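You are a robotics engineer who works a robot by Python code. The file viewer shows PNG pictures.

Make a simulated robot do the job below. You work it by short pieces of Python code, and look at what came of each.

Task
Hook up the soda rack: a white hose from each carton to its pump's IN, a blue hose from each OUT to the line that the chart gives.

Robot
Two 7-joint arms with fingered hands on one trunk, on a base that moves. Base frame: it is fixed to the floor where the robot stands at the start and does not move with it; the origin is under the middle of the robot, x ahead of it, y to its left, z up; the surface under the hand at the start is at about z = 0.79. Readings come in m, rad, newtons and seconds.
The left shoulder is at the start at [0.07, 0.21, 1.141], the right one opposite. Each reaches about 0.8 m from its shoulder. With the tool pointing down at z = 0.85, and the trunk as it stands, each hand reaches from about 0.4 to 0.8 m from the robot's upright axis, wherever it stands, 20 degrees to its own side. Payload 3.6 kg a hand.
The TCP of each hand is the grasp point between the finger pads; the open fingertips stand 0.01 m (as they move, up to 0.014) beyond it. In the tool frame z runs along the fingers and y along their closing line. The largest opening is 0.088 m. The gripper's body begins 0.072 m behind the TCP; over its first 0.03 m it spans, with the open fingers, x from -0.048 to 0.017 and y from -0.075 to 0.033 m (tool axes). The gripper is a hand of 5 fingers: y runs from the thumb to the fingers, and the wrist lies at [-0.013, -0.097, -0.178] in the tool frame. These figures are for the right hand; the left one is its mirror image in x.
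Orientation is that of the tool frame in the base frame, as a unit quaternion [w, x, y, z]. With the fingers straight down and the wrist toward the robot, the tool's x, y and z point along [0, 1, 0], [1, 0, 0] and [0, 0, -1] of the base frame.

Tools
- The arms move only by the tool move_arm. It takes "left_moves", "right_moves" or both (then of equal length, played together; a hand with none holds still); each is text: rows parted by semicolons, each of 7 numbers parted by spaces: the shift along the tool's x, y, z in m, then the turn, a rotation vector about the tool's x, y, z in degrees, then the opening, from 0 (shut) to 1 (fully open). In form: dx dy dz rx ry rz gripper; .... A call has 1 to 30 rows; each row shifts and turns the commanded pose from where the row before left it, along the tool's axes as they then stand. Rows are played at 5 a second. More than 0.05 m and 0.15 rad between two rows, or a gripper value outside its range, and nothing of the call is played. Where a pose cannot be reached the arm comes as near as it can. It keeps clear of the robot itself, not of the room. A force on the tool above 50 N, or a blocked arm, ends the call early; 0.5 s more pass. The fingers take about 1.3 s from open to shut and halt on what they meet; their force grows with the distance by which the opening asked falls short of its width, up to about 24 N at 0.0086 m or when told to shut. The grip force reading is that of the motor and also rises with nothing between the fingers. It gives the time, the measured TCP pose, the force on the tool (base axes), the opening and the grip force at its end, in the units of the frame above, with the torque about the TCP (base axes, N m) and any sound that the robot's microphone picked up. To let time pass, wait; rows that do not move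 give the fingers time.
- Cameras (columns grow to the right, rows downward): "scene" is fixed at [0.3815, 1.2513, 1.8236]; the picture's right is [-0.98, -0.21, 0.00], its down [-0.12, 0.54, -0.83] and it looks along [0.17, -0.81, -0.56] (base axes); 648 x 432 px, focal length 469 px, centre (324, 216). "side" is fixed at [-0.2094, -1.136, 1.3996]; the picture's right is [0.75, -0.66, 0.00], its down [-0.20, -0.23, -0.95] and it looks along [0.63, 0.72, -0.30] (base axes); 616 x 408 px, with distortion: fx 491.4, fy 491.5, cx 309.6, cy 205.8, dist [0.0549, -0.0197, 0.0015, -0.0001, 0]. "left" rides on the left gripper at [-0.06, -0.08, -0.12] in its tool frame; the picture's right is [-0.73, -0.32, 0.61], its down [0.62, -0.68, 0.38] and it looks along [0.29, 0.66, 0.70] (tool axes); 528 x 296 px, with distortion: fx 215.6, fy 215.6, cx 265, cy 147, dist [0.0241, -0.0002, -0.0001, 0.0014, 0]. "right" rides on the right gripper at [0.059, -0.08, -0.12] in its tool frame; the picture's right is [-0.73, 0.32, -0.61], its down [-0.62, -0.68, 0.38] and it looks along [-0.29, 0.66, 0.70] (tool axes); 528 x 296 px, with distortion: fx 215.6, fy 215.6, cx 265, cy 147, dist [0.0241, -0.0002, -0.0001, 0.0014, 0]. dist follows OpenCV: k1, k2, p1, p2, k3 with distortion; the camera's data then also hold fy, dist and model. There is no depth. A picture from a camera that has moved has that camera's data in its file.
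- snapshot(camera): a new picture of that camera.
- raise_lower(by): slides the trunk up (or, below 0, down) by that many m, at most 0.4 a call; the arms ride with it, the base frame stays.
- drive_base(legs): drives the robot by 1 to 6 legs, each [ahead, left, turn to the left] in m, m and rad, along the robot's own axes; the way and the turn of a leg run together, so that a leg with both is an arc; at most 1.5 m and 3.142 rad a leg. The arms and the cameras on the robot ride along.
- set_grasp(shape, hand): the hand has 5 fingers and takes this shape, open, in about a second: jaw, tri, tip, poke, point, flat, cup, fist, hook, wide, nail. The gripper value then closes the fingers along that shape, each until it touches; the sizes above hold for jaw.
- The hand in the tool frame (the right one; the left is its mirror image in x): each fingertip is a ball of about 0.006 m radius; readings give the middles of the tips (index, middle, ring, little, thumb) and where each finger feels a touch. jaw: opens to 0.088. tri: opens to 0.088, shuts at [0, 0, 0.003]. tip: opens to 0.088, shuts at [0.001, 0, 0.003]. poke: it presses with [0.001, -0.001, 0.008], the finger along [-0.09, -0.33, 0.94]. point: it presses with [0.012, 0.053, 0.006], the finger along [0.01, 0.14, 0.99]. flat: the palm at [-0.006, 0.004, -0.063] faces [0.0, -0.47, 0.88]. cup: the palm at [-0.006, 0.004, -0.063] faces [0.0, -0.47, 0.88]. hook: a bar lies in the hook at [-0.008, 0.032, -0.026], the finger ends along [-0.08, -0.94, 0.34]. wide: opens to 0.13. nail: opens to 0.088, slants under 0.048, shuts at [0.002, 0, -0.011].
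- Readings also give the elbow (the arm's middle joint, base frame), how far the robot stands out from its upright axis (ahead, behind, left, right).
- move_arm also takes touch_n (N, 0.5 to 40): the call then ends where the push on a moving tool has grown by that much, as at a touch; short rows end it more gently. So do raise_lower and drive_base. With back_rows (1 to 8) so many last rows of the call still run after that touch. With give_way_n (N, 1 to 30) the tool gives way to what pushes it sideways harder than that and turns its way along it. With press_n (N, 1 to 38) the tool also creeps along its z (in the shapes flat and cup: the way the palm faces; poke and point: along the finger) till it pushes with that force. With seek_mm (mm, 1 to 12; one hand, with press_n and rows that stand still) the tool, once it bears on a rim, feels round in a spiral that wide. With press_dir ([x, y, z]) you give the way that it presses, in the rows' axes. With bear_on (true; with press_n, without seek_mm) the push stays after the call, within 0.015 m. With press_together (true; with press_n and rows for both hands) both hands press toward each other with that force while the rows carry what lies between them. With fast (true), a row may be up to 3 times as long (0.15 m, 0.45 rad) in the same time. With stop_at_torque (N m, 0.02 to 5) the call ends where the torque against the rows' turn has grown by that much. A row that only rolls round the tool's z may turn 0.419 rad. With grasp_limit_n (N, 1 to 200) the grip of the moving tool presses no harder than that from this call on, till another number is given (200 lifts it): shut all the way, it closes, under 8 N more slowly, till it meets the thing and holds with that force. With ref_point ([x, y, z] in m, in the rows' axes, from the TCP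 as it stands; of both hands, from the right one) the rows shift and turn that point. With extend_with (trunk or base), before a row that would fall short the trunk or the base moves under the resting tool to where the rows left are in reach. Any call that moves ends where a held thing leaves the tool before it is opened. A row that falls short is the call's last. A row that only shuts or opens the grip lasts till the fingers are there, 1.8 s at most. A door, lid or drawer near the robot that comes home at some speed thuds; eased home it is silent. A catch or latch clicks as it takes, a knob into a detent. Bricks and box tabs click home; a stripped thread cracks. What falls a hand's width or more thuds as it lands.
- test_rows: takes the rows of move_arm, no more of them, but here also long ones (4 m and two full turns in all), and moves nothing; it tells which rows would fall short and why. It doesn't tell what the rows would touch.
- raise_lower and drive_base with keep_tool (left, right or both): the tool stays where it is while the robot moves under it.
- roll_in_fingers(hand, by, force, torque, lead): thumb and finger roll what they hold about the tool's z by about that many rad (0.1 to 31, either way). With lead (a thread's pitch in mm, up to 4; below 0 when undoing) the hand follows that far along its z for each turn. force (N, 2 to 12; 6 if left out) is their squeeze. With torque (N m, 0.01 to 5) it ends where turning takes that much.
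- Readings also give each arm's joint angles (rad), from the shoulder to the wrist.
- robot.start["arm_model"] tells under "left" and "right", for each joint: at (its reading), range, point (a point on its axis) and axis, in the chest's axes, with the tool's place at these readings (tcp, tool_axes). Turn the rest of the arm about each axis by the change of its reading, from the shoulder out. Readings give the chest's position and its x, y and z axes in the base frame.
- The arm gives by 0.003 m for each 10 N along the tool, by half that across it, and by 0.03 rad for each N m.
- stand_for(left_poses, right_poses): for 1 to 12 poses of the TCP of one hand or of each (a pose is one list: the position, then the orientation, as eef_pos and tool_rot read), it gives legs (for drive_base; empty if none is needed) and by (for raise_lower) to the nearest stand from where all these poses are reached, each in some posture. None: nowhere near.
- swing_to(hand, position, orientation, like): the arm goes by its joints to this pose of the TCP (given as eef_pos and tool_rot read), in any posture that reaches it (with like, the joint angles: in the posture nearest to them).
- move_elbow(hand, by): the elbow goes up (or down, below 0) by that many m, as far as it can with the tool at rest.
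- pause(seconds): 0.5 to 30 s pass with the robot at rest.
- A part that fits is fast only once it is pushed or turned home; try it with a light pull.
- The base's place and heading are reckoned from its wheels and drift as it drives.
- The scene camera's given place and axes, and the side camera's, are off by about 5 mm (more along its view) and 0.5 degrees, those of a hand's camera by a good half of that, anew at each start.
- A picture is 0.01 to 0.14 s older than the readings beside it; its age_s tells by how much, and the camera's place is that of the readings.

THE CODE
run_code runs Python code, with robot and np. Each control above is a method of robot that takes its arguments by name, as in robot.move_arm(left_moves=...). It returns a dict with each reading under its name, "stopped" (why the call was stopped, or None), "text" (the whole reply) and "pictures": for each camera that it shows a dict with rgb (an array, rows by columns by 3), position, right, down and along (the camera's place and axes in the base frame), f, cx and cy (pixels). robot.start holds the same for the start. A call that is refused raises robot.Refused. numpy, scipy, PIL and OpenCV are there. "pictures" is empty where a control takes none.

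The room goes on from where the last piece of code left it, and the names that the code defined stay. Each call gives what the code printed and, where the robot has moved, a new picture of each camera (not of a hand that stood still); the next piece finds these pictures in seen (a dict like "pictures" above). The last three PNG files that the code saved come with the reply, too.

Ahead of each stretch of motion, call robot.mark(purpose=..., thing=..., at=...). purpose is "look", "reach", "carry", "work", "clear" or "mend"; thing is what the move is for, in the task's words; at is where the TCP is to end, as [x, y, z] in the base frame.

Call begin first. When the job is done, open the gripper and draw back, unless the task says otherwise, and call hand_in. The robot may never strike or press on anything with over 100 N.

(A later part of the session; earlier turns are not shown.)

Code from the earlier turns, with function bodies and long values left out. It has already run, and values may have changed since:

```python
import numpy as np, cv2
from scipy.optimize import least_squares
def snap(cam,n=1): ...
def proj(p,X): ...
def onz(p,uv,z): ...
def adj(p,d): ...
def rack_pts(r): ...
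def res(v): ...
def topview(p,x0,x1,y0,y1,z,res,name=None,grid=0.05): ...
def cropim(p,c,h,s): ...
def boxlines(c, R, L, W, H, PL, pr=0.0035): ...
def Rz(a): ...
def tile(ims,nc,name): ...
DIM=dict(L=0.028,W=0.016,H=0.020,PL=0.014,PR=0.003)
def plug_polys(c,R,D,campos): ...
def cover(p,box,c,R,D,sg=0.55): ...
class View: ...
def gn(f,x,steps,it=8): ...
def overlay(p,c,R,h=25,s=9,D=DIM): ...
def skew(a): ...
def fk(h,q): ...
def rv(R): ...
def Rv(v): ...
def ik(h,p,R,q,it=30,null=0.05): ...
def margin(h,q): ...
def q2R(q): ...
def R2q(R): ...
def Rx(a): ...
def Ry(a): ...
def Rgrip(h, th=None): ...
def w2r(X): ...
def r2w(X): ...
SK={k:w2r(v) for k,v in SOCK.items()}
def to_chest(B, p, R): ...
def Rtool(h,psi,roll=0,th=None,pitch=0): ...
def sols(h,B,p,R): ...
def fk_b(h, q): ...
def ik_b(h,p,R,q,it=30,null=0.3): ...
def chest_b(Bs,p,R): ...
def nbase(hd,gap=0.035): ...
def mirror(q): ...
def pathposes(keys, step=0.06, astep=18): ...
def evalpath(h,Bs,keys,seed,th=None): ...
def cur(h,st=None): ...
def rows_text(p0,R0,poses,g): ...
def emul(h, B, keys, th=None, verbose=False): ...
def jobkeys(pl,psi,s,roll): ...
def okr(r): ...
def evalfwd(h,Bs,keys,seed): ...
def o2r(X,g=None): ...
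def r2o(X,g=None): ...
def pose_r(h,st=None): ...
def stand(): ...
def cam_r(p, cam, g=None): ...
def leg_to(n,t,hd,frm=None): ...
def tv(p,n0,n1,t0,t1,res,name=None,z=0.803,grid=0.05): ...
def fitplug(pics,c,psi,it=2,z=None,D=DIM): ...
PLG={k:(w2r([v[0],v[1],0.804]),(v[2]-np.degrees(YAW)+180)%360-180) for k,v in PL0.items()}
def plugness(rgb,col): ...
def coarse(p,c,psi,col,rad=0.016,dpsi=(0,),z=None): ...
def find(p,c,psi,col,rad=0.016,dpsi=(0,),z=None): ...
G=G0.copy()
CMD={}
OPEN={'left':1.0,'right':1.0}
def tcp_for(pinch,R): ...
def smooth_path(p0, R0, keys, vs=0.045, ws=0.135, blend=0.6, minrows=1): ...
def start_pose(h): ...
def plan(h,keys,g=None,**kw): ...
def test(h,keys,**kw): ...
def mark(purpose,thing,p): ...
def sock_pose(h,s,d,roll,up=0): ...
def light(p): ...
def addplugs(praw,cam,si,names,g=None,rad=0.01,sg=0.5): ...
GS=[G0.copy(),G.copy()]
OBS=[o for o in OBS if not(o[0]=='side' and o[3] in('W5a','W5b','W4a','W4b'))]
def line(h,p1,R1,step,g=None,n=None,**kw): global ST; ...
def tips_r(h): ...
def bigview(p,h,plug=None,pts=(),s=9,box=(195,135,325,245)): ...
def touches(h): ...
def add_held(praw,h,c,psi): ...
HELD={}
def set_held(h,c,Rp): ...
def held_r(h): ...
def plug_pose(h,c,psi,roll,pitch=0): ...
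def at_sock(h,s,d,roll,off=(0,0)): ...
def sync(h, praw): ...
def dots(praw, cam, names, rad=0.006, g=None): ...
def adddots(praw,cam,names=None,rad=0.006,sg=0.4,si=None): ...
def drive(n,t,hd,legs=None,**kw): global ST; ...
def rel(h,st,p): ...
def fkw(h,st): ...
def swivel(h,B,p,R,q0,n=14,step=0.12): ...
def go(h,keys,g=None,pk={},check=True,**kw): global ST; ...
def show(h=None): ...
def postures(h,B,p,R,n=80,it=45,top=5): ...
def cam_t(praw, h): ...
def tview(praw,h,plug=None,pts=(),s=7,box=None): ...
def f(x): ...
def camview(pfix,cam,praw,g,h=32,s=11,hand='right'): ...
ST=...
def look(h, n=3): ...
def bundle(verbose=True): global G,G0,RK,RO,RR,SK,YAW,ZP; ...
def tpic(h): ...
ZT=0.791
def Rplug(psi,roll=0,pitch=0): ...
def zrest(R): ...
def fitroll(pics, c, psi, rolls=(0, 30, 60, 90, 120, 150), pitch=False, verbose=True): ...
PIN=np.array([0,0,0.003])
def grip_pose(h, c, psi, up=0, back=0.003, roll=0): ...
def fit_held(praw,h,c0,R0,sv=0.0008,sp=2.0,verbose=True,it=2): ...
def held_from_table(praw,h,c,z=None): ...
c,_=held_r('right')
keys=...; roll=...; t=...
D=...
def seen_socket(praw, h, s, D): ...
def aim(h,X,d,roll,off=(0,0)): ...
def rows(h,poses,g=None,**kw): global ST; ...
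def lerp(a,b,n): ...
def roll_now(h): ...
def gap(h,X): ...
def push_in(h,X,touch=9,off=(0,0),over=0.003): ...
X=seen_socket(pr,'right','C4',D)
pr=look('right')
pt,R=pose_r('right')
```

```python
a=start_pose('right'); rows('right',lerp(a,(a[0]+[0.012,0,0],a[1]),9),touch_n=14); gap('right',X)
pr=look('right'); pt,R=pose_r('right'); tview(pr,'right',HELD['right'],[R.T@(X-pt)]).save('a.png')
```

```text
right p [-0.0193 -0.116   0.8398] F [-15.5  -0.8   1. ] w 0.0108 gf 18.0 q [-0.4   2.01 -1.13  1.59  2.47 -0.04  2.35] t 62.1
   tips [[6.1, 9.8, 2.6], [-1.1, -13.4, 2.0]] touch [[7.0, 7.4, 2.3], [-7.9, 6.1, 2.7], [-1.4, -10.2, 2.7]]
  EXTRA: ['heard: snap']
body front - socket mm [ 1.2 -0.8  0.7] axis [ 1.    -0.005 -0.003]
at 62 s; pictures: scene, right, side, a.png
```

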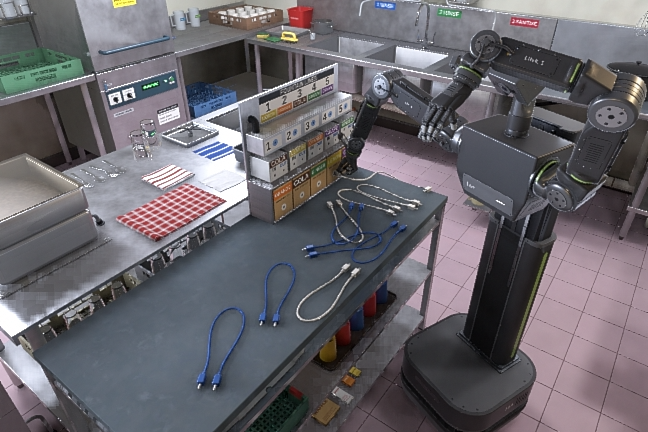

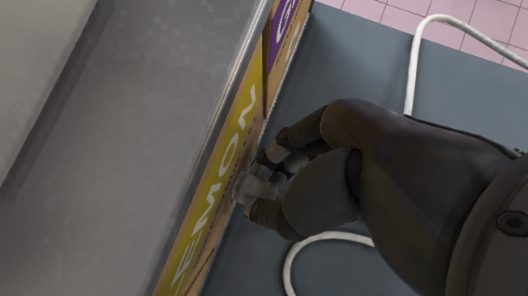

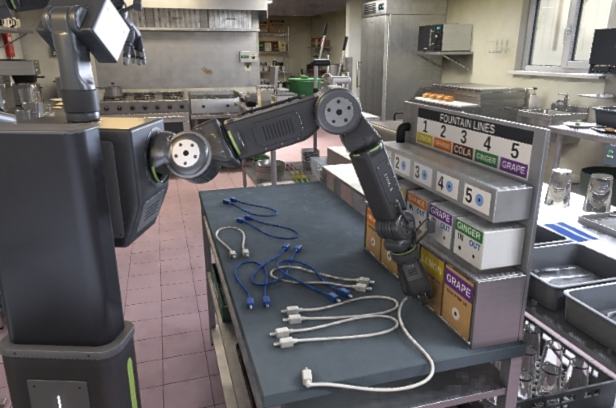

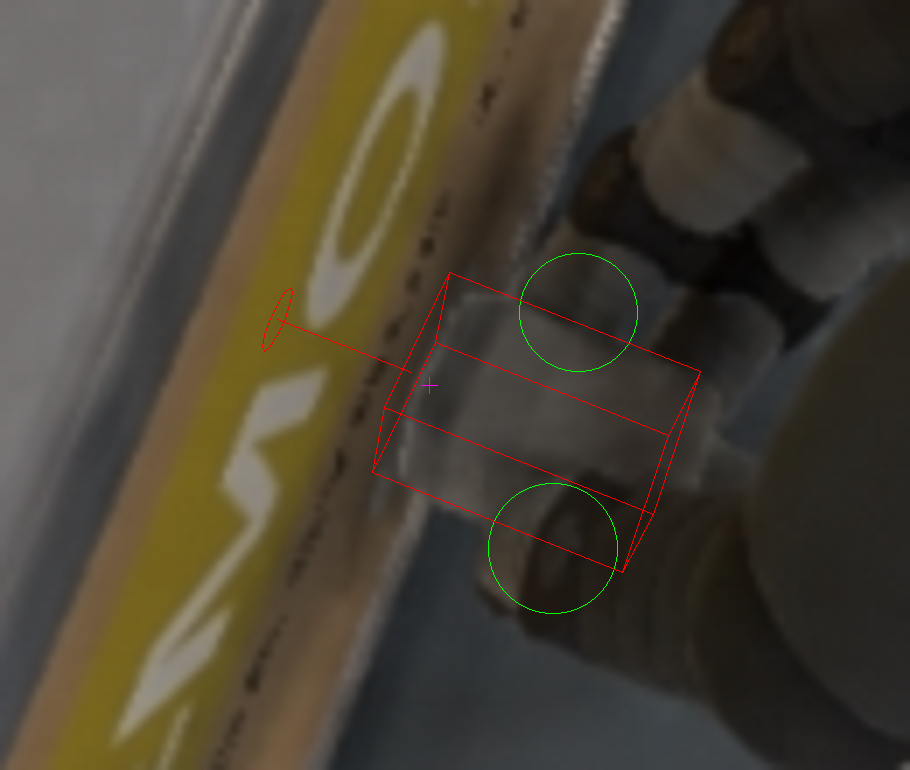

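```python
CMD['right']=(r2o(a[0]+[0.012,0,0]),Rz(G[2])@a[1])
a=start_pose('right'); rows('right',lerp(a,(a[0]-[0.0075,0,0],a[1]),3)); gap('right',X)
a=start_pose('right'); mark('clear','white hose',a[0]+[-0.04,0,0.04])
rows('right',[a],g=0.33)
for nm in('W2a','W2b'):
    c,psi=PLG[nm]; psi=psi%360
    print(nm,test('right',[(a[0]+[-0.035,0,0.04],a[1]),(np.array([-0.2,-0.13,0.93]),Rtool('right',90,15)),grip_pose('right',c,psi,0.07),grip_pose('right',c,psi,0.0)])[:100])
```

```text
right p [-0.0208 -0.115   0.8404] F [-4.  -1.8  0.7] w 0.011 gf 18.1 q [-0.42  2.03 -1.13  1.61  2.47 -0.02  2.36] t 63.3
   tips [[8.0, 10.6, 3.0], [1.0, -14.6, 2.4]] touch [[8.1, 7.1, 3.3], [-8.3, 7.6, 2.3], [1.3, -10.1, 2.0]]
body front - socket mm [-0.3  0.3  1.4] axis [ 1.    -0.001  0.002]
right p [-0.0209 -0.1152  0.8403] F [ 0.4 -0.3  0.1] w 0.0303 gf 0.1 q [-0.42  2.03 -1.13  1.61  2.47 -0.01  2.36] t 65.7
W2a every row is in reach
W2b every row is in reach
at 66 s; pictures: scene, right, side
```

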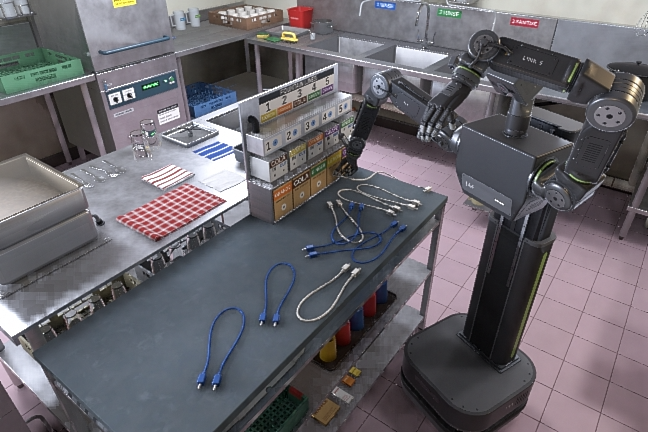

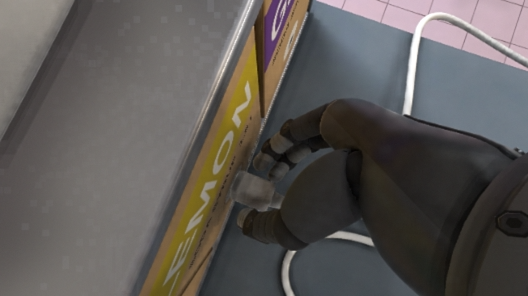

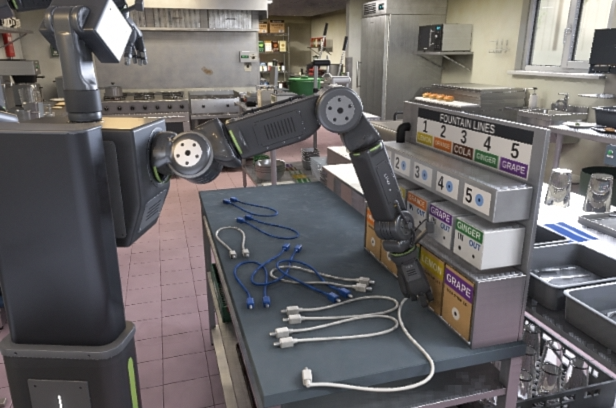

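```python
def K_(h,p,psi,roll=0): R=Rtool(h,psi,roll); return tcp_for(p,R),R
def tkeys(h,keys):
    # long rows straight through the key poses
    p0,R0=start_pose(h); r=robot.test_rows(**{h+'_moves':rows_text(p0,R0,keys,OPEN[h])}); return r['text'].split('\n')[0].replace('right hand would fall short: ','').replace('left hand would fall short: ','')[:150]
h='right'; a=start_pose(h); c,psi=PLG['W2b']; psi=psi%360
pre=[(a[0]+[-0.035,0,0.04],a[1]),K_(h,[-0.2,-0.13,0.93],90,15),grip_pose(h,c,psi,0.07),grip_pose(h,c,psi,0.0),grip_pose(h,c,psi,0.06)]
for mr in(20,40):
  for roll in(0,20,35):
    print('ccw',mr,roll,tkeys(h,pre+[K_(h,[-0.30,-0.14,0.95],235,mr*0.7),K_(h,[-0.2,-0.11,1.0],290,mr),K_(h,[-0.1,-0.09,1.0],340,(mr+roll)/2),sock_pose(h,'I4',0.04,roll),sock_pose(h,'I4',-0.006,roll)]))
for roll in(20,35):
    print('cw',roll,tkeys(h,pre+[K_(h,[-0.30,-0.14,0.95],125,10),K_(h,[-0.2,-0.11,1.0],70,20),sock_pose(h,'I4',0.04,roll),sock_pose(h,'I4',-0.006,roll)]))
```

```text
ccw 20 0 every row is in reach
ccw 20 20 every row is in reach
ccw 20 35 every row is in reach
ccw 40 0 every row is in reach
ccw 40 20 every row is in reach
ccw 40 35 every row is in reach
cw 20 row 8, 9 (row 8: joint 2, 6 at its end (1 is at the shoulder); short by 0.155 m and 1.187 rad; another posture of the arm reaches the last pose; with 
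cw 35 row 8, 9 (row 8: joint 2, 6 at its end (1 is at the shoulder); short by 0.148 m and 1.152 rad; another posture of the arm reaches the last pose; with
at 66 s; pictures: scene, side
```

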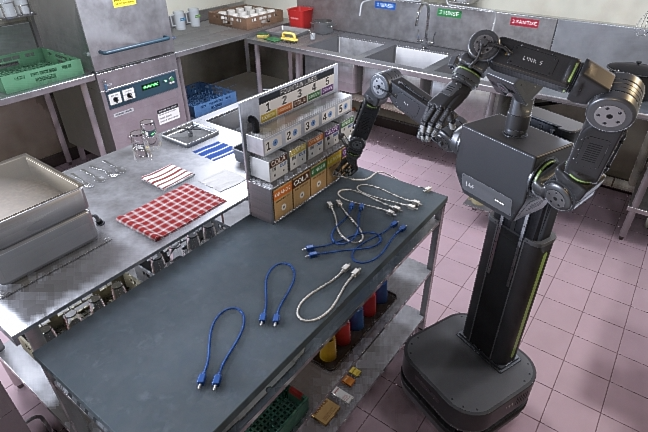

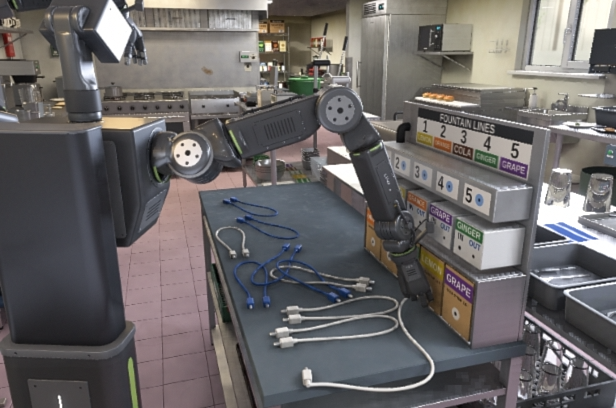

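```python
def retreat(h,d=0.04):
    p,R=start_pose(h); return (p-R[:,2]*d+[-0.008,0,0],R)
ps=cam_r(snap('side',3),'side')
for k in('W2a','W2b','W1a','W1b'):
    c,psi,e,s=find(ps,*PLG[k],'W',0.005); print(k,(c-PLG[k][0]).round(4),round(psi,1),round(PLG[k][1],1))
def descend(h,c,psi,roll=0,z0=0.007,back=0.003):
    line(h,*grip_pose(h,c,psi,-0.002,back=back,roll=roll),0.0013,touch_n=2.5); print('   tips z',(tips_r(h)[[0,1,4],2]-ZT).round(4))
c,psi=PLG['W2b']; psi=180.3
keys=[retreat(h),K_(h,[-0.2,-0.14,0.92],85,15),grip_pose(h,c,psi,0.075),grip_pose(h,c,psi,0.03),grip_pose(h,c,psi,0.009)]
mark('reach','white hose',grip_pose(h,c,psi)[0])
if go(h,keys,g=0.32,pk=dict(vs=0.035)):
    descend(h,c,psi); pr=look(h); pt,R=pose_r(h); tview(pr,h,(R.T@(c-pt),R.T@Rplug(psi))).save('a.png')
```

```text
W2a [-0.0002 -0.      0.    ] -180.7 -179.7
W2b [ 0.0001 -0.      0.    ] -180.5 -179.7
W1a [-0.0004 -0.0002  0.    ] 171.2 172.4
W1b [-0.0003  0.0002  0.    ] 172.5 172.6
go 29 rows; off mm [1.5 0.3 1.4] deg [ 0.44 -0.3  -0.1 ]
right p [-0.3661 -0.1648  0.8113] F [ 1.3 -1.4  2.7] w 0.0293 gf 0.0 q [-0.2   1.81 -1.79  1.88  0.9   1.02  0.22] t 72.1
   tips [[7.4, 19.6, 3.6], [-0.1, -20.3, 1.8]] touch [[-8.7, 32.2, 1.5]]
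right p [-0.3657 -0.1647  0.8115] F [-0.1  0.2  1.7] w 0.0287 gf 0.1 q [-0.2   1.82 -1.79  1.89  0.9   1.02  0.22] t 73.0
   tips [[7.4, 19.6, 3.6], [-0.1, -20.3, 1.8]] touch [[-7.2, 33.8, 0.9]]
  EXTRA: ["stopped in row 2 (right hand): the force on the tool changed by as much as was asked; the commanded pose now lies on the row's line, as far along as the tool got"]
   tips z [0.0204 0.0141 0.0187]
at 73 s; pictures: scene, right, side, a.png
```

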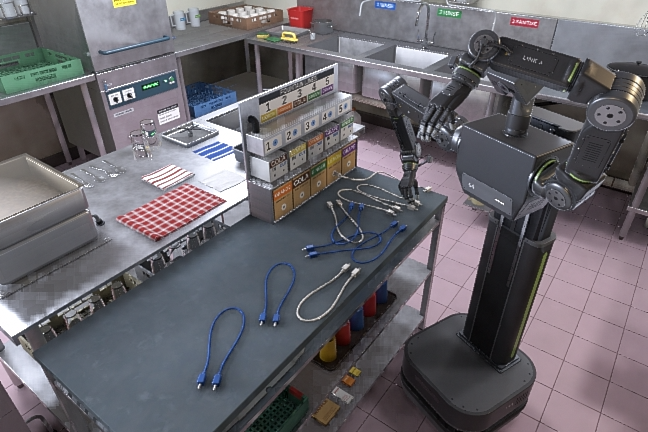

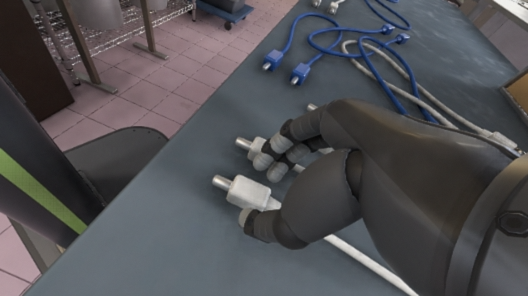

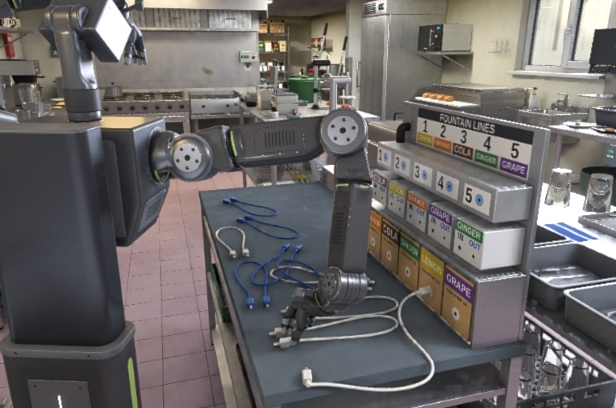

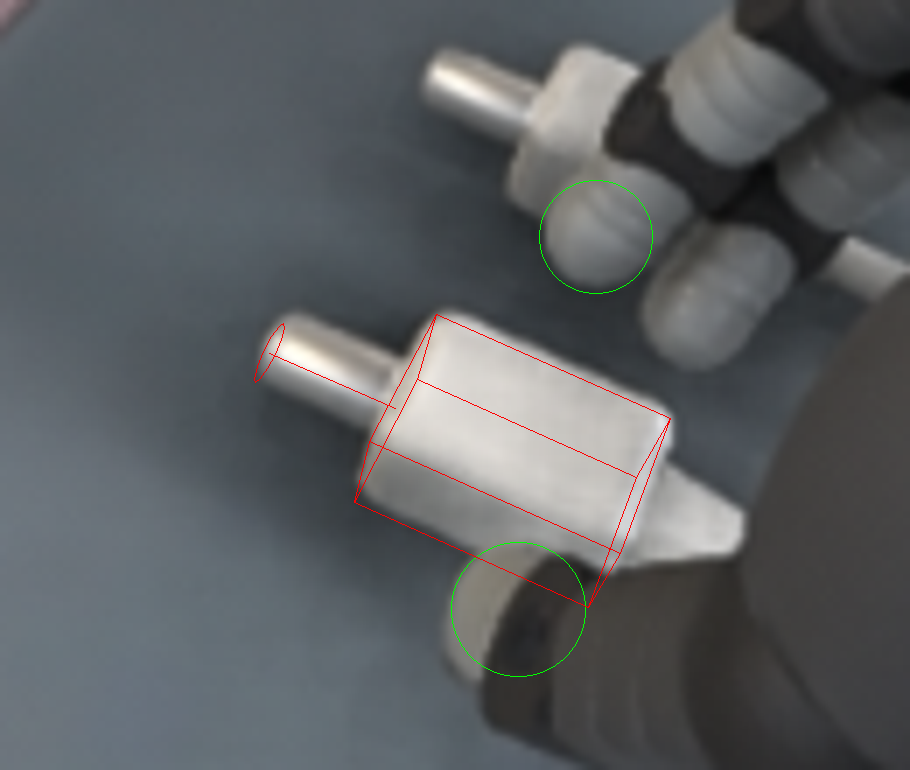

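```python
p=cam_r(pr,h); c,psi_,e,s=find(p,c,psi,'W',0.003); print(c-PLG['W2b'][0],psi_)
c=(c+PLG['W2b'][0])/2; c2=c+[0,-0.003,0]
a=start_pose(h); b=grip_pose(h,c2,psi,0.010); e=grip_pose(h,c2,psi,-0.001)
mark('reach','white hose',e[0])
rows(h,[b,b]+lerp(b,e,8),g=0.255,touch_n=3.0); print('   tips z',(tips_r(h)[[0,1,4],2]-ZT).round(4),ST['right_fingertips'])
pr=look(h); pt,R=pose_r(h); tview(pr,h,(R.T@(c-pt),R.T@Rplug(psi))).save('a.png')
```

```text
[-0.      0.0009  0.    ] 178.6585188675914
right p [-0.3692 -0.1678  0.812 ] F [0.7 1.5 5. ] w 0.0158 gf 7.5 q [-0.21  1.81 -1.79  1.88  0.88  1.02  0.22] t 74.3
   tips [[7.3, 10.3, 2.2], [2.0, -6.5, 0.1]] touch [[5.2, 10.0, 8.6], [-7.5, 9.3, 3.4], [-0.1, -7.1, 5.6]]
  EXTRA: ["stopped in row 3 (right hand): the force on the tool changed by as much as was asked; the commanded pose now lies on the row's line, as far along as the tool got"]
   tips z [0.0221 0.0156 0.0218] [[0.0073, 0.0103, 0.0022], [-0.0079, 0.0126, 0.0022], [-0.0205, -0.0057, -0.052], [-0.03, -0.0062, -0.0569], [0.002, -0.0065, 0.0001]]
at 74 s; pictures: scene, right, side, a.png
```

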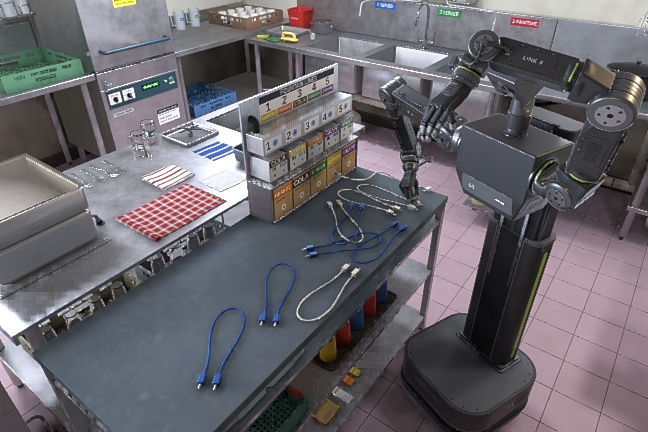

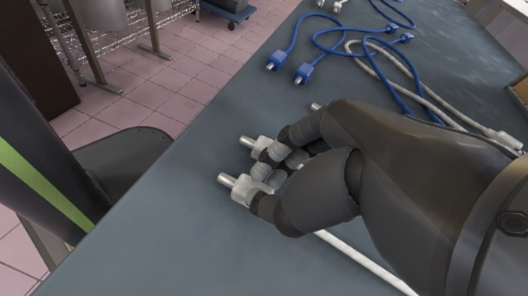

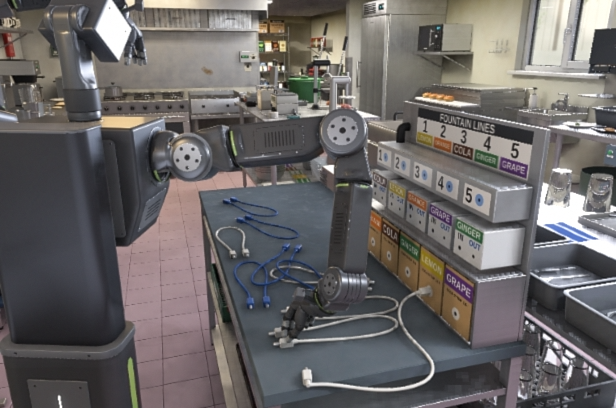

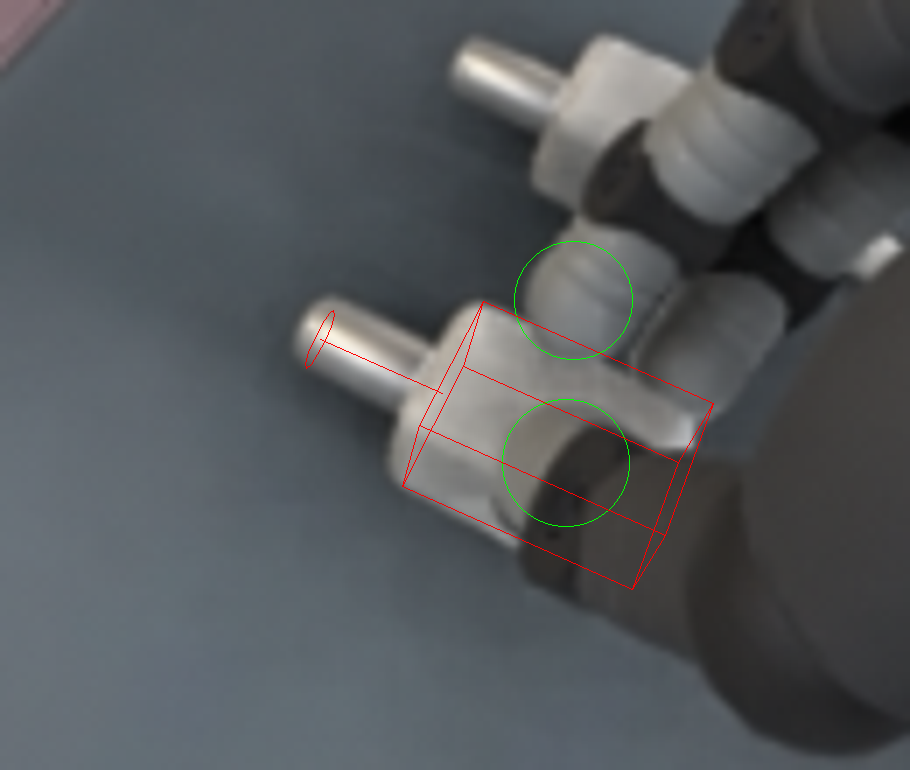

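```python
p=cam_r(pr,h); cW2a=find(p,*PLG['W2a'],'W',0.004)[0]; print('W2a moved',cW2a-PLG['W2a'][0])
c=PLG['W2b'][0]+[-0.0015,0.0005,0]; c2=c+[0,-0.0035,0]
b=grip_pose(h,c2,psi,0.013); e=grip_pose(h,c2,psi,-0.001)
mark('mend','white hose',e[0])
rows(h,[b,b],g=0.30); print(ST['right_fingertips'])
ft=np.array(ST['right_fingertips'])
if ft[0,1]-ft[4,1]>0.035:
    rows(h,lerp(b,e,9),touch_n=3.0); print('   tips z',(tips_r(h)[[0,1,4],2]-ZT).round(4),ST['right_fingertips'])
pr=look(h); pt,R=pose_r(h); tview(pr,h,(R.T@(c-pt),R.T@Rplug(psi))).save('a.png')
```

```text
W2a moved [-0.0035  0.0032  0.    ]
right p [-0.3699 -0.1682  0.8123] F [-0.3  0.1 -0.8] w 0.0227 gf 0.0 q [-0.21  1.82 -1.8   1.9   0.91  1.02  0.2 ] t 75.3
[[0.0077, 0.0158, 0.0031], [-0.0083, 0.0184, 0.0031], [-0.0213, -0.0056, -0.0512], [-0.0315, -0.0067, -0.0558], [0.0012, -0.0136, 0.0005]]
at 75 s; pictures: scene, right, side, a.png
```

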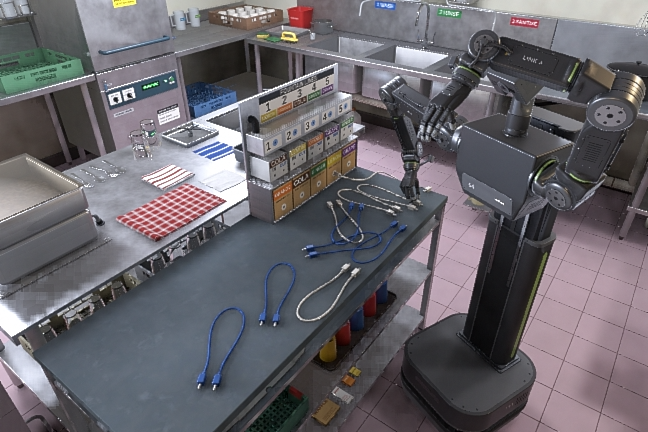

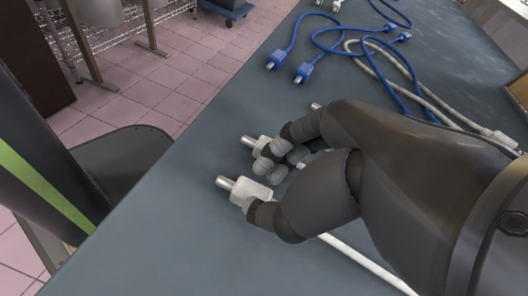

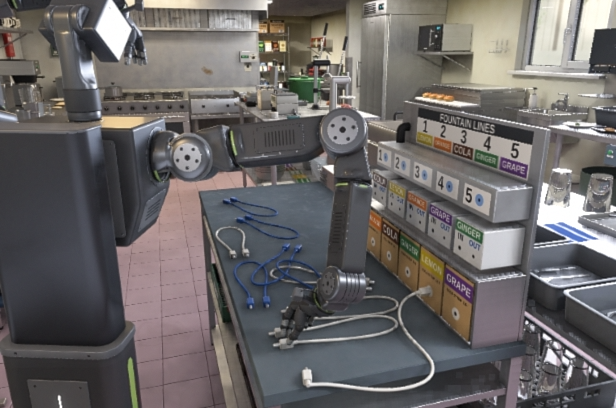

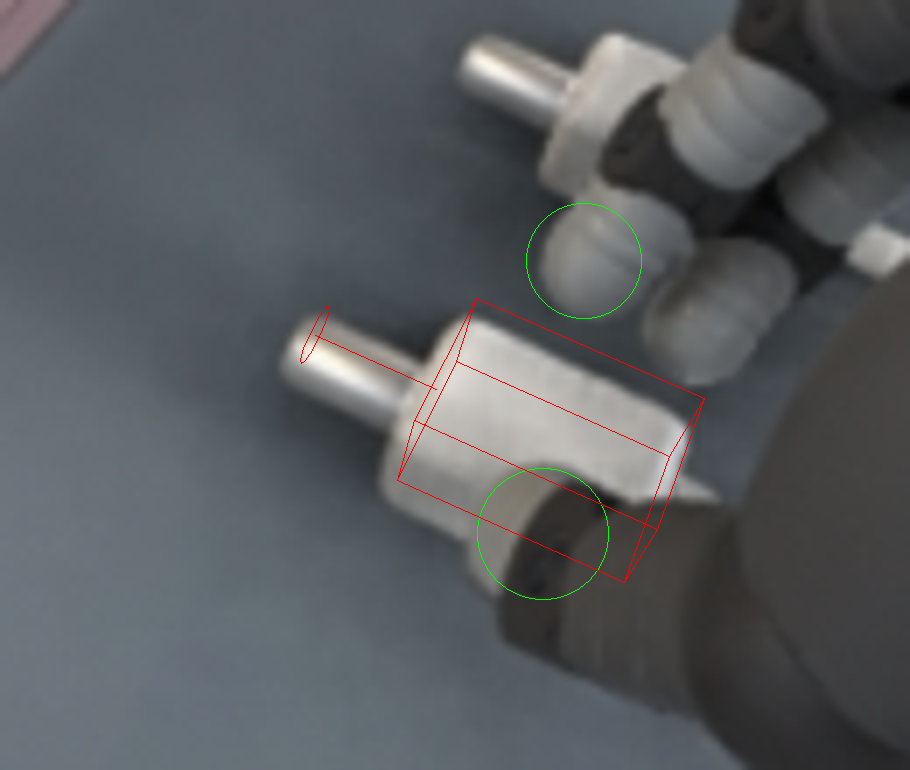

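```python
def hand_mask(praw,h):
    p=cam_t(praw,h); ft=np.array(ST[h+'_fingertips']); ex=np.zeros(praw['rgb'].shape[:2],np.uint8)
    def blob(X,r):
        u=proj(p,X)[0]; cv2.circle(ex,(int(round(u[0])),int(round(u[1]))),int(round(r*p['f']/((X-p['position'])@p['along']))),1,-1)
    for k in np.linspace(0,1,10): blob(ft[4]+k*np.array([0,-0.012,-0.035]),0.008+0.006*k)
    for X in ft[:2]:
        for k in np.linspace(0,1,4): blob(X+k*np.array([0,0.010,-0.008]),0.0068)
    return ex>0
def fit_table(praw,h,c,psi,roll=0,z=None,it=3):
    p=cam_r(praw,h); ex=hand_mask(praw,h); x=np.r_[c[:2],psi]
    def pose(x): R=Rplug(x[2],roll); return np.r_[x[:2],zrest(R) if z is None else z],R
    for k in range(it):
        v=View(p,*pose(x),pad=4,excl=ex); x,e=gn(lambda x:v.res(*pose(x)),x,[6e-4,6e-4,2])
    print('table fit shift mm',((pose(x)[0]-c)*1000).round(1),'psi',round(x[2],1),'e',round(e,1)); return pose(x)[0],x[2]
c,psi=fit_table(pr,h,c,psi); psi=(psi+180.3)/2
def centred(h,c,psi,up,roll=0,bias=0.0,back=0.003):
    # the gap between the pads as they now stand is laid on the plug; bias toward the fingers
    ft=np.array(ST[h+'_fingertips']); ym=(min(ft[0,1],ft[1,1])+ft[4,1])/2+bias; p,R=grip_pose(h,c,psi,up,back,roll); return p-R[:,1]*ym,R
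b=centred(h,c,psi,0.011); e=centred(h,c,psi,-0.001)
rows(h,[b]+lerp(b,e,9),touch_n=3.0); print('   tips z',(tips_r(h)[[0,1,4],2]-ZT).round(4),ST['right_fingertips'])
pr=look(h); pt,R=pose_r(h); tview(pr,h,(R.T@(c-pt),R.T@Rplug(psi))).save('a.png')
```

```text
table fit shift mm [-1.2 -2.8 -0.1] psi 177.6 e 16.0
right p [-0.3684 -0.1695  0.8035] F [-0.2 -1.1  1.3] w 0.0259 gf 0.0 q [-0.2   1.78 -1.8   1.87  0.92  1.03  0.2 ] t 77.8
   tips [[7.3, 18.3, 3.7], [-0.4, -18.6, 2.1]] touch [[-10.3, 17.5, 9.9]]
  EXTRA: ["stopped in row 10 (right hand): the force on the tool changed by as much as was asked; the commanded pose now lies on the row's line, as far along as the tool got"]
   tips z [0.0123 0.0071 0.0104] [[0.0073, 0.0183, 0.0037], [-0.0068, 0.0184, 0.0028], [-0.0206, -0.0065, -0.0463], [-0.0316, -0.0074, -0.0519], [-0.0004, -0.0186, 0.0021]]
at 78 s; pictures: scene, right, side, a.png
```

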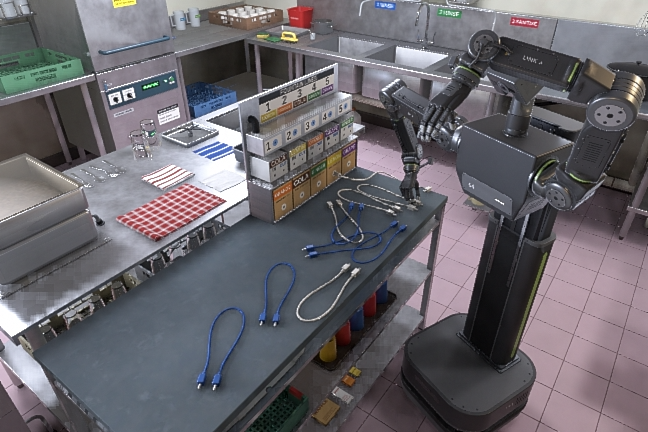

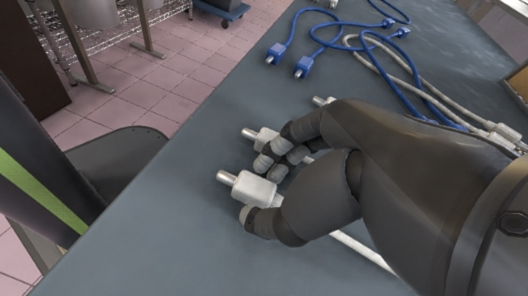

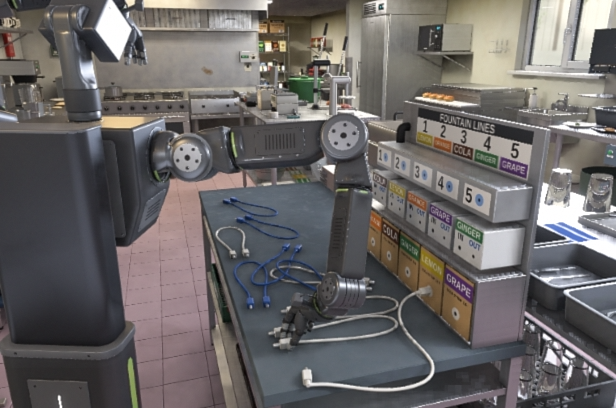

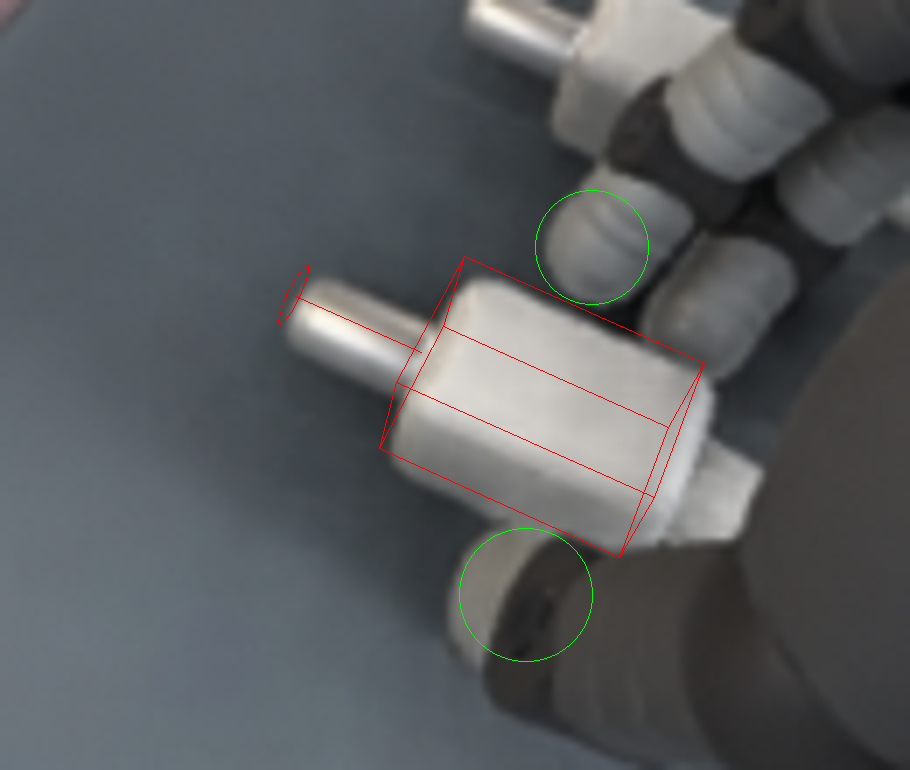

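```python
c,psi=fit_table(pr,h,c,psi)
a=start_pose(h); mark('reach','white hose',a[0]); rows(h,[a,a],g=0.0,grasp_limit_n=20)
pr=look(h); held_from_table(pr,h,c); tview(pr,h,HELD[h]).save('a.png')
```

```text
table fit shift mm [ 1.6 -1.6  0. ] psi 176.9 e 18.3
right p [-0.3684 -0.1694  0.803 ] F [ 0.1  0.5 -0.4] w 0.014 gf 14.6 q [-0.2   1.78 -1.8   1.87  0.92  1.03  0.2 ] t 79.2
   tips [[7.3, 11.7, 3.0], [-0.3, -13.1, 2.1]] touch [[7.4, 7.5, 2.6], [-7.2, 8.3, 2.4], [-0.4, -9.2, 2.5]]
held: centre [ 3.4 -0.5 -2. ] tip [31.  -1.6 -2.2] roll/pitch/yaw [ 0.2  0.5 -2.4] change [ 0.1 -1.2  0.4  0.2  0.5 -2.4] e 18.3
at 79 s; pictures: scene, right, side, a.png
```

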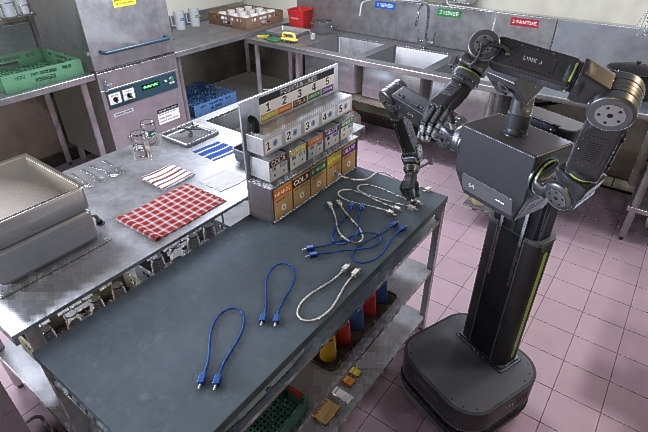

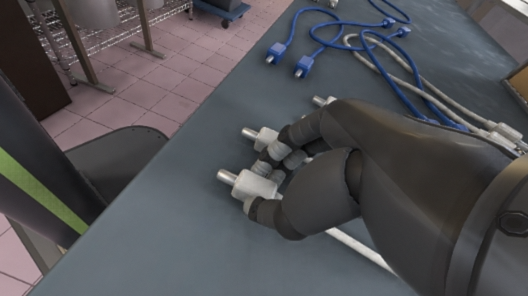

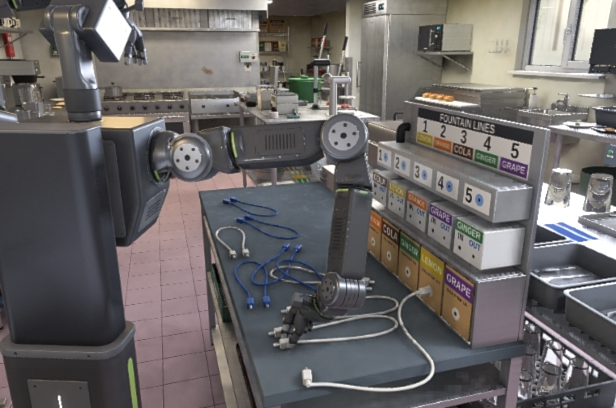

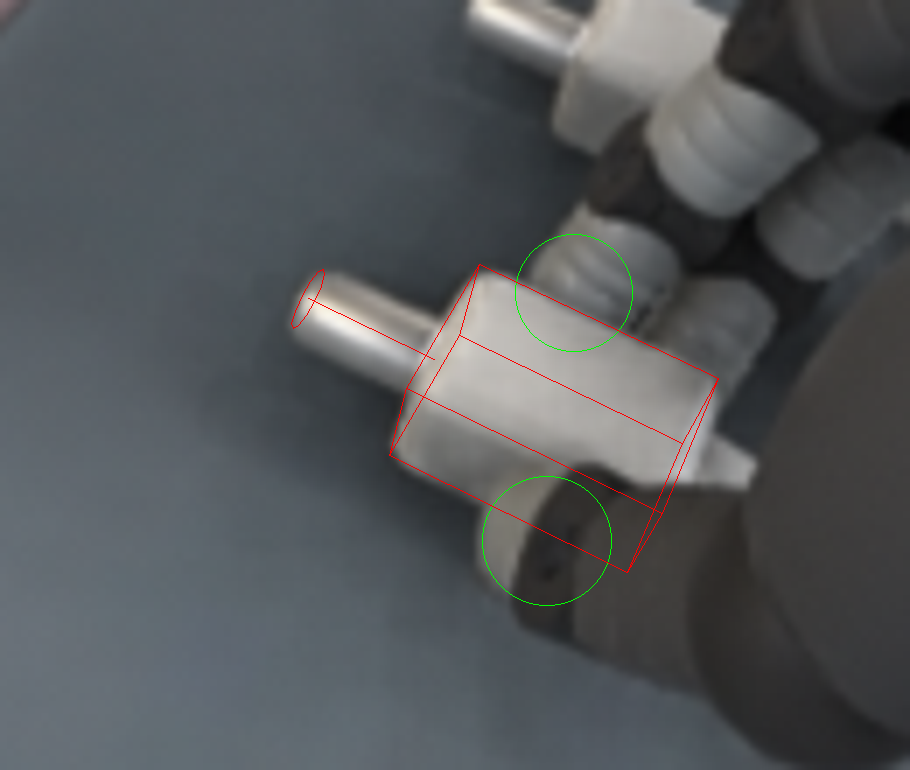

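```python
def near_dots(praw,h,s,rad=0.005,add=True):
    names=[k for k in SK if np.linalg.norm(SK[k]-SK[s])<0.125]
    D=dots(praw,h,names,rad); print({k:((v[1]*1000).round(1).tolist(),round(float(v[2]),1)) for k,v in D.items()})
    if add:
        for k,(uv,o,sc) in D.items(): OBS.append((h,len(GS)-1,light(praw),k,uv,0.4))
    return D
def presock(h,s,rad=0.005,name='a.png'):
    global pr,D,X
    pr=look(h); D=near_dots(pr,h,s,rad); fit_held(pr,h,*HELD[h]); pt,R=pose_r(h)
    X=seen_socket(pr,h,s,D) if s in D else SK[s].copy()
    tview(pr,h,HELD[h],[R.T@(X-pt)],s=6,box=(150,105,305,230) if h=='right' else (225,105,380,230)).save(name)
c,_=held_r(h); roll=15
keys=[plug_pose(h,c+[0,0,0.06],182,0),plug_pose(h,[-0.32,-0.15,0.95],235,15),plug_pose(h,[-0.22,-0.11,1.0],290,25),plug_pose(h,[-0.11,-0.09,0.995],340,20),at_sock(h,'I4',0.04,roll)]
mark('carry','white hose',at_sock(h,'I4',0,roll)[0])
if go(h,keys,pk=dict(vs=0.04,ws=0.135)): presock(h,'I4'); print(tkeys(h,[at_sock(h,'I4',-0.008,roll)]))
```

```text
go 26 rows; off mm [-1.8  1.5 -0.4] deg [-0.08  0.16 -0.01]
right p [-0.0466 -0.0866  0.9872] F [ 1.  -0.6 -1.1] w 0.0124 gf 14.0 q [ 0.28  2.27 -1.13  1.92 -1.7   0.91 -0.13] t 85.0
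   tips [[7.3, 11.7, 3.0], [-0.3, -13.1, 2.1]] touch [[6.2, 8.5, 2.6], [-7.5, 7.9, 2.8], [-1.3, -9.1, 1.4]]
{'O3': ([-0.8, -1.3], 1.0), 'I4': ([-1.9, -1.5], 0.9), 'O4': ([-2.7, -1.6], 0.9), 'I5': ([-4.0, -2.0], 0.4)}
held: centre [ 6.3  0.6 -2.1] tip [33.8 -1.2 -1.2] roll/pitch/yaw [-0.3 -1.9 -3.6] change [ 2.9  1.2 -0.1 -0.5 -2.4 -1.2] e 16.1
socket seen - model mm [-0.6 -1.5  0. ]
every row is in reach
at 85 s; pictures: scene, right, side, a.png
```

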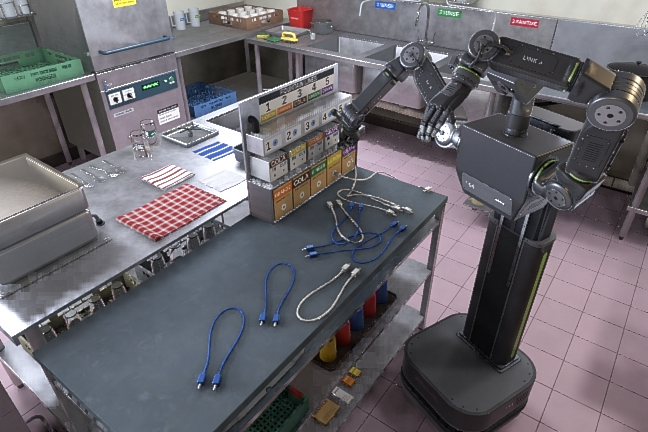

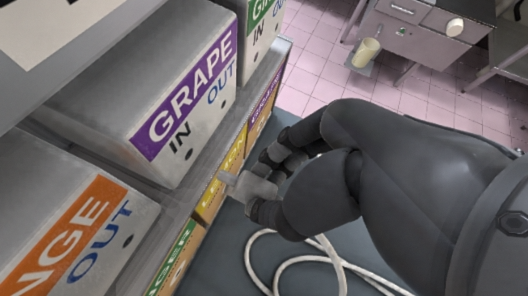

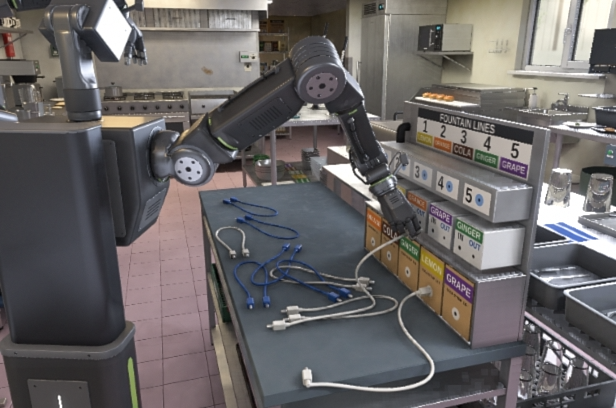

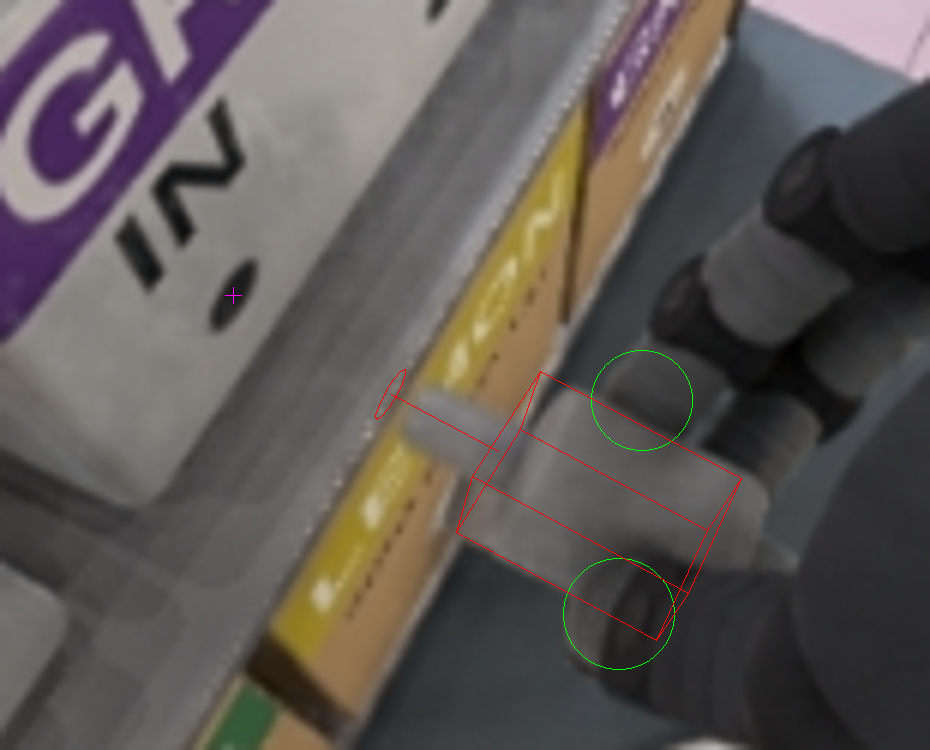

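```python
N=Rgrip(h).T; HELD[h]=(PIN+N@np.array([3.4,-0.5,-2.0])/1000,N@Rv(np.radians([0.2,0.5,-2.4])))
def solve_socket(praw,h,s,D,sz=0.0012):
    p=cam_r(praw,h); ks=[k for k in D if D[k][2]>0.35 and k[0] in ({'C':'C','I':'IO','O':'IO','L':'L'}[s[0]])]
    if not ks: print('no holes seen'); return SK[s].copy()
    uv=np.array([D[k][0] for k in ks]); P_=np.array([SK[k] for k in ks]); w=np.array([0.25 if k==s else 0.4 for k in ks])[:,None]
    def Xs(x,P): return p['position']+(P+x[:3]-p['position'])@Rv(x[3:]).T
    f=lambda x:np.r_[((proj(p,Xs(x,P_))-uv)/w).ravel(),x[:3]/[0.003,0.003,sz],x[3:]/0.002]
    r=least_squares(f,np.zeros(6),x_scale=0.001,loss='soft_l1',f_scale=2); X=Xs(r.x,SK[s])
    if s in ks: X=onz(p,[D[s][0]],X[2])[0]
    print('socket - model mm',((X-SK[s])*1000).round(1),'res',r.fun[:2*len(ks)].round(1)); return X
def presock(h,s,rad=0.005,name='a.png',add=True):
    global pr,D,X
    pr=look(h); D=near_dots(pr,h,s,rad,add); pt,R=pose_r(h); X=solve_socket(pr,h,s,D)
    tview(pr,h,HELD[h],[R.T@(X-pt)],s=6,box=(150,105,305,230) if h=='right' else (225,105,380,230)).save(name)
solve_socket(pr,h,'I4',D); solve_socket(pr,h,'I4',D,0.01); bundle(); presock(h,'I4',add=False)
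```

```text
socket - model mm [-0.9 -1.3  0.8] res [ 0.3 -0.2 -0.2  0.3 -0.1  0.1 -0.1 -0.4]
socket - model mm [-0.9 -1.2  0.9] res [ 0.2 -0.1 -0.1  0.3 -0.1  0.  -0.1 -0.5]
rack [ 0.1122  0.8374  0.9834  1.0993  0.0131  0.0284  0.025  -0.0002 -0.0051] ZP 0.7982 G [ 0.7618 -0.4237 -0.4417] [0.0009 0.0008 0.0031]
left [ 0.0017  0.0015 -0.0036  0.0033 -0.0079 -0.0008] [0.0023 0.0024 0.0023 0.0034 0.0033 0.0026]
right [-0.0007 -0.0005  0.0057  0.0033  0.0015 -0.0049] [0.0006 0.0007 0.0009 0.002  0.0021 0.0021]
rms [0.3, 0.5, 0.4, 0.6, 0.5, 0.2, 0.2, 0.3]
{'O3': ([-0.5, 0.4], 1.0), 'I4': ([-0.6, 0.4], 1.0), 'O4': ([-0.8, 0.4], 0.9), 'I5': ([-0.8, 0.2], 0.4)}
socket - model mm [-0.1 -0.6  0.6] res [ 0.1 -0.2 -0.1  0.2 -0.1  0.2  0.  -0.2]
at 85 s; pictures: a.png
```

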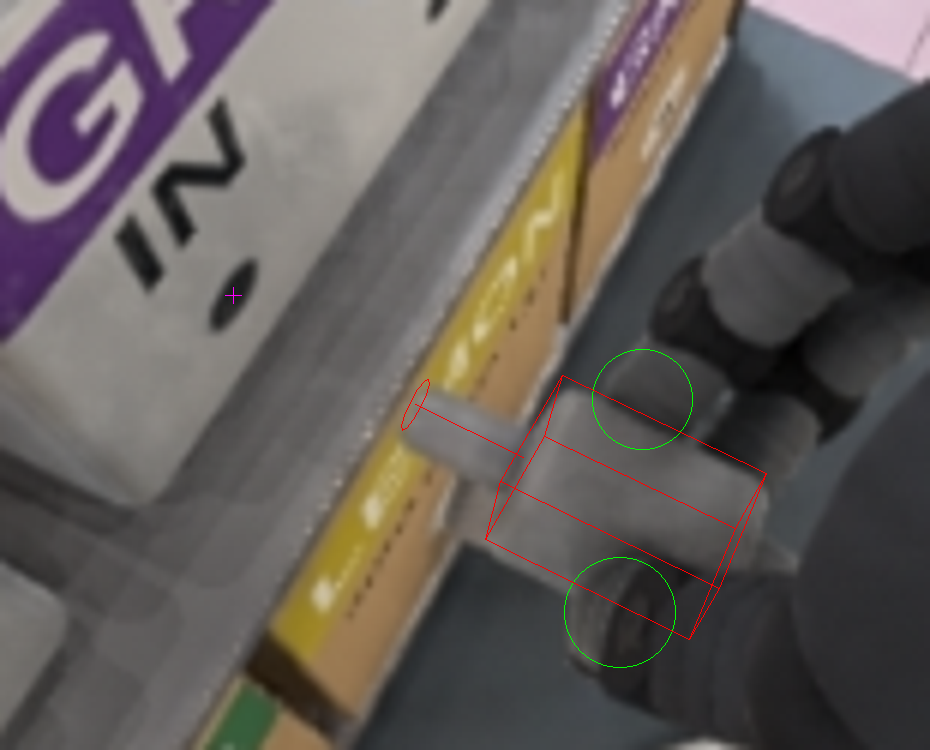

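```python
def enter(h,X,off=(0,0)):
    roll=roll_now(h); a=start_pose(h); b=aim(h,X,0.019,roll,off); e=aim(h,X,0.0085,roll,off)
    n=max(1,int(np.ceil(np.linalg.norm(b[0]-a[0])/0.005)))
    rows(h,lerp(a,b,n)+lerp(b,e,5),touch_n=6); g=gap(h,X); return (not ST['stopped']) and g[0]>-0.0115
def seat(h,X,d=0.0145):
    a=start_pose(h); e=(a[0]+[d,0,0],a[1]); b=(e[0]-[0.005,0,0],a[1])
    rows(h,lerp(a,e,6)+[e,b],touch_n=24); gap(h,X); return 'snap' in ST['text'] or 'click' in ST['text']
def plug_in(h,X,thing,off=(0,0),g=0.32):
    mark('work',thing,aim(h,X,0,roll_now(h))[0])
    if not enter(h,X,off): print('NOT ENTERED'); return False
    if not seat(h,X): print('NO SNAP'); return False
    a=start_pose(h); mark('clear',thing,retreat(h)[0]); rows(h,[a],g=g); return True
plug_in(h,X,'white hose')
pr=look(h); tview(pr,h,HELD[h],s=5).save('a.png')
```

```text
right p [-0.0188 -0.0879  0.9882] F [-2.7 -0.1 -0.7] w 0.0123 gf 19.8 q [ 0.27  2.22 -1.11  1.8  -1.65  0.92 -0.22] t 87.9
   tips [[6.9, 11.0, 2.4], [-0.7, -13.5, 1.9]] touch [[7.8, 7.8, 2.7], [-8.4, 8.0, 2.8], [-0.7, -9.0, 1.4]]
  EXTRA: ["stopped in row 10 (right hand): the force on the tool changed by as much as was asked; the commanded pose now lies on the row's line, as far along as the tool got"]
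body front - socket mm [-13.9   0.9  -0.4] axis [ 1.     0.002 -0.003]
NOT ENTERED
at 88 s; pictures: scene, right, side, a.png
```

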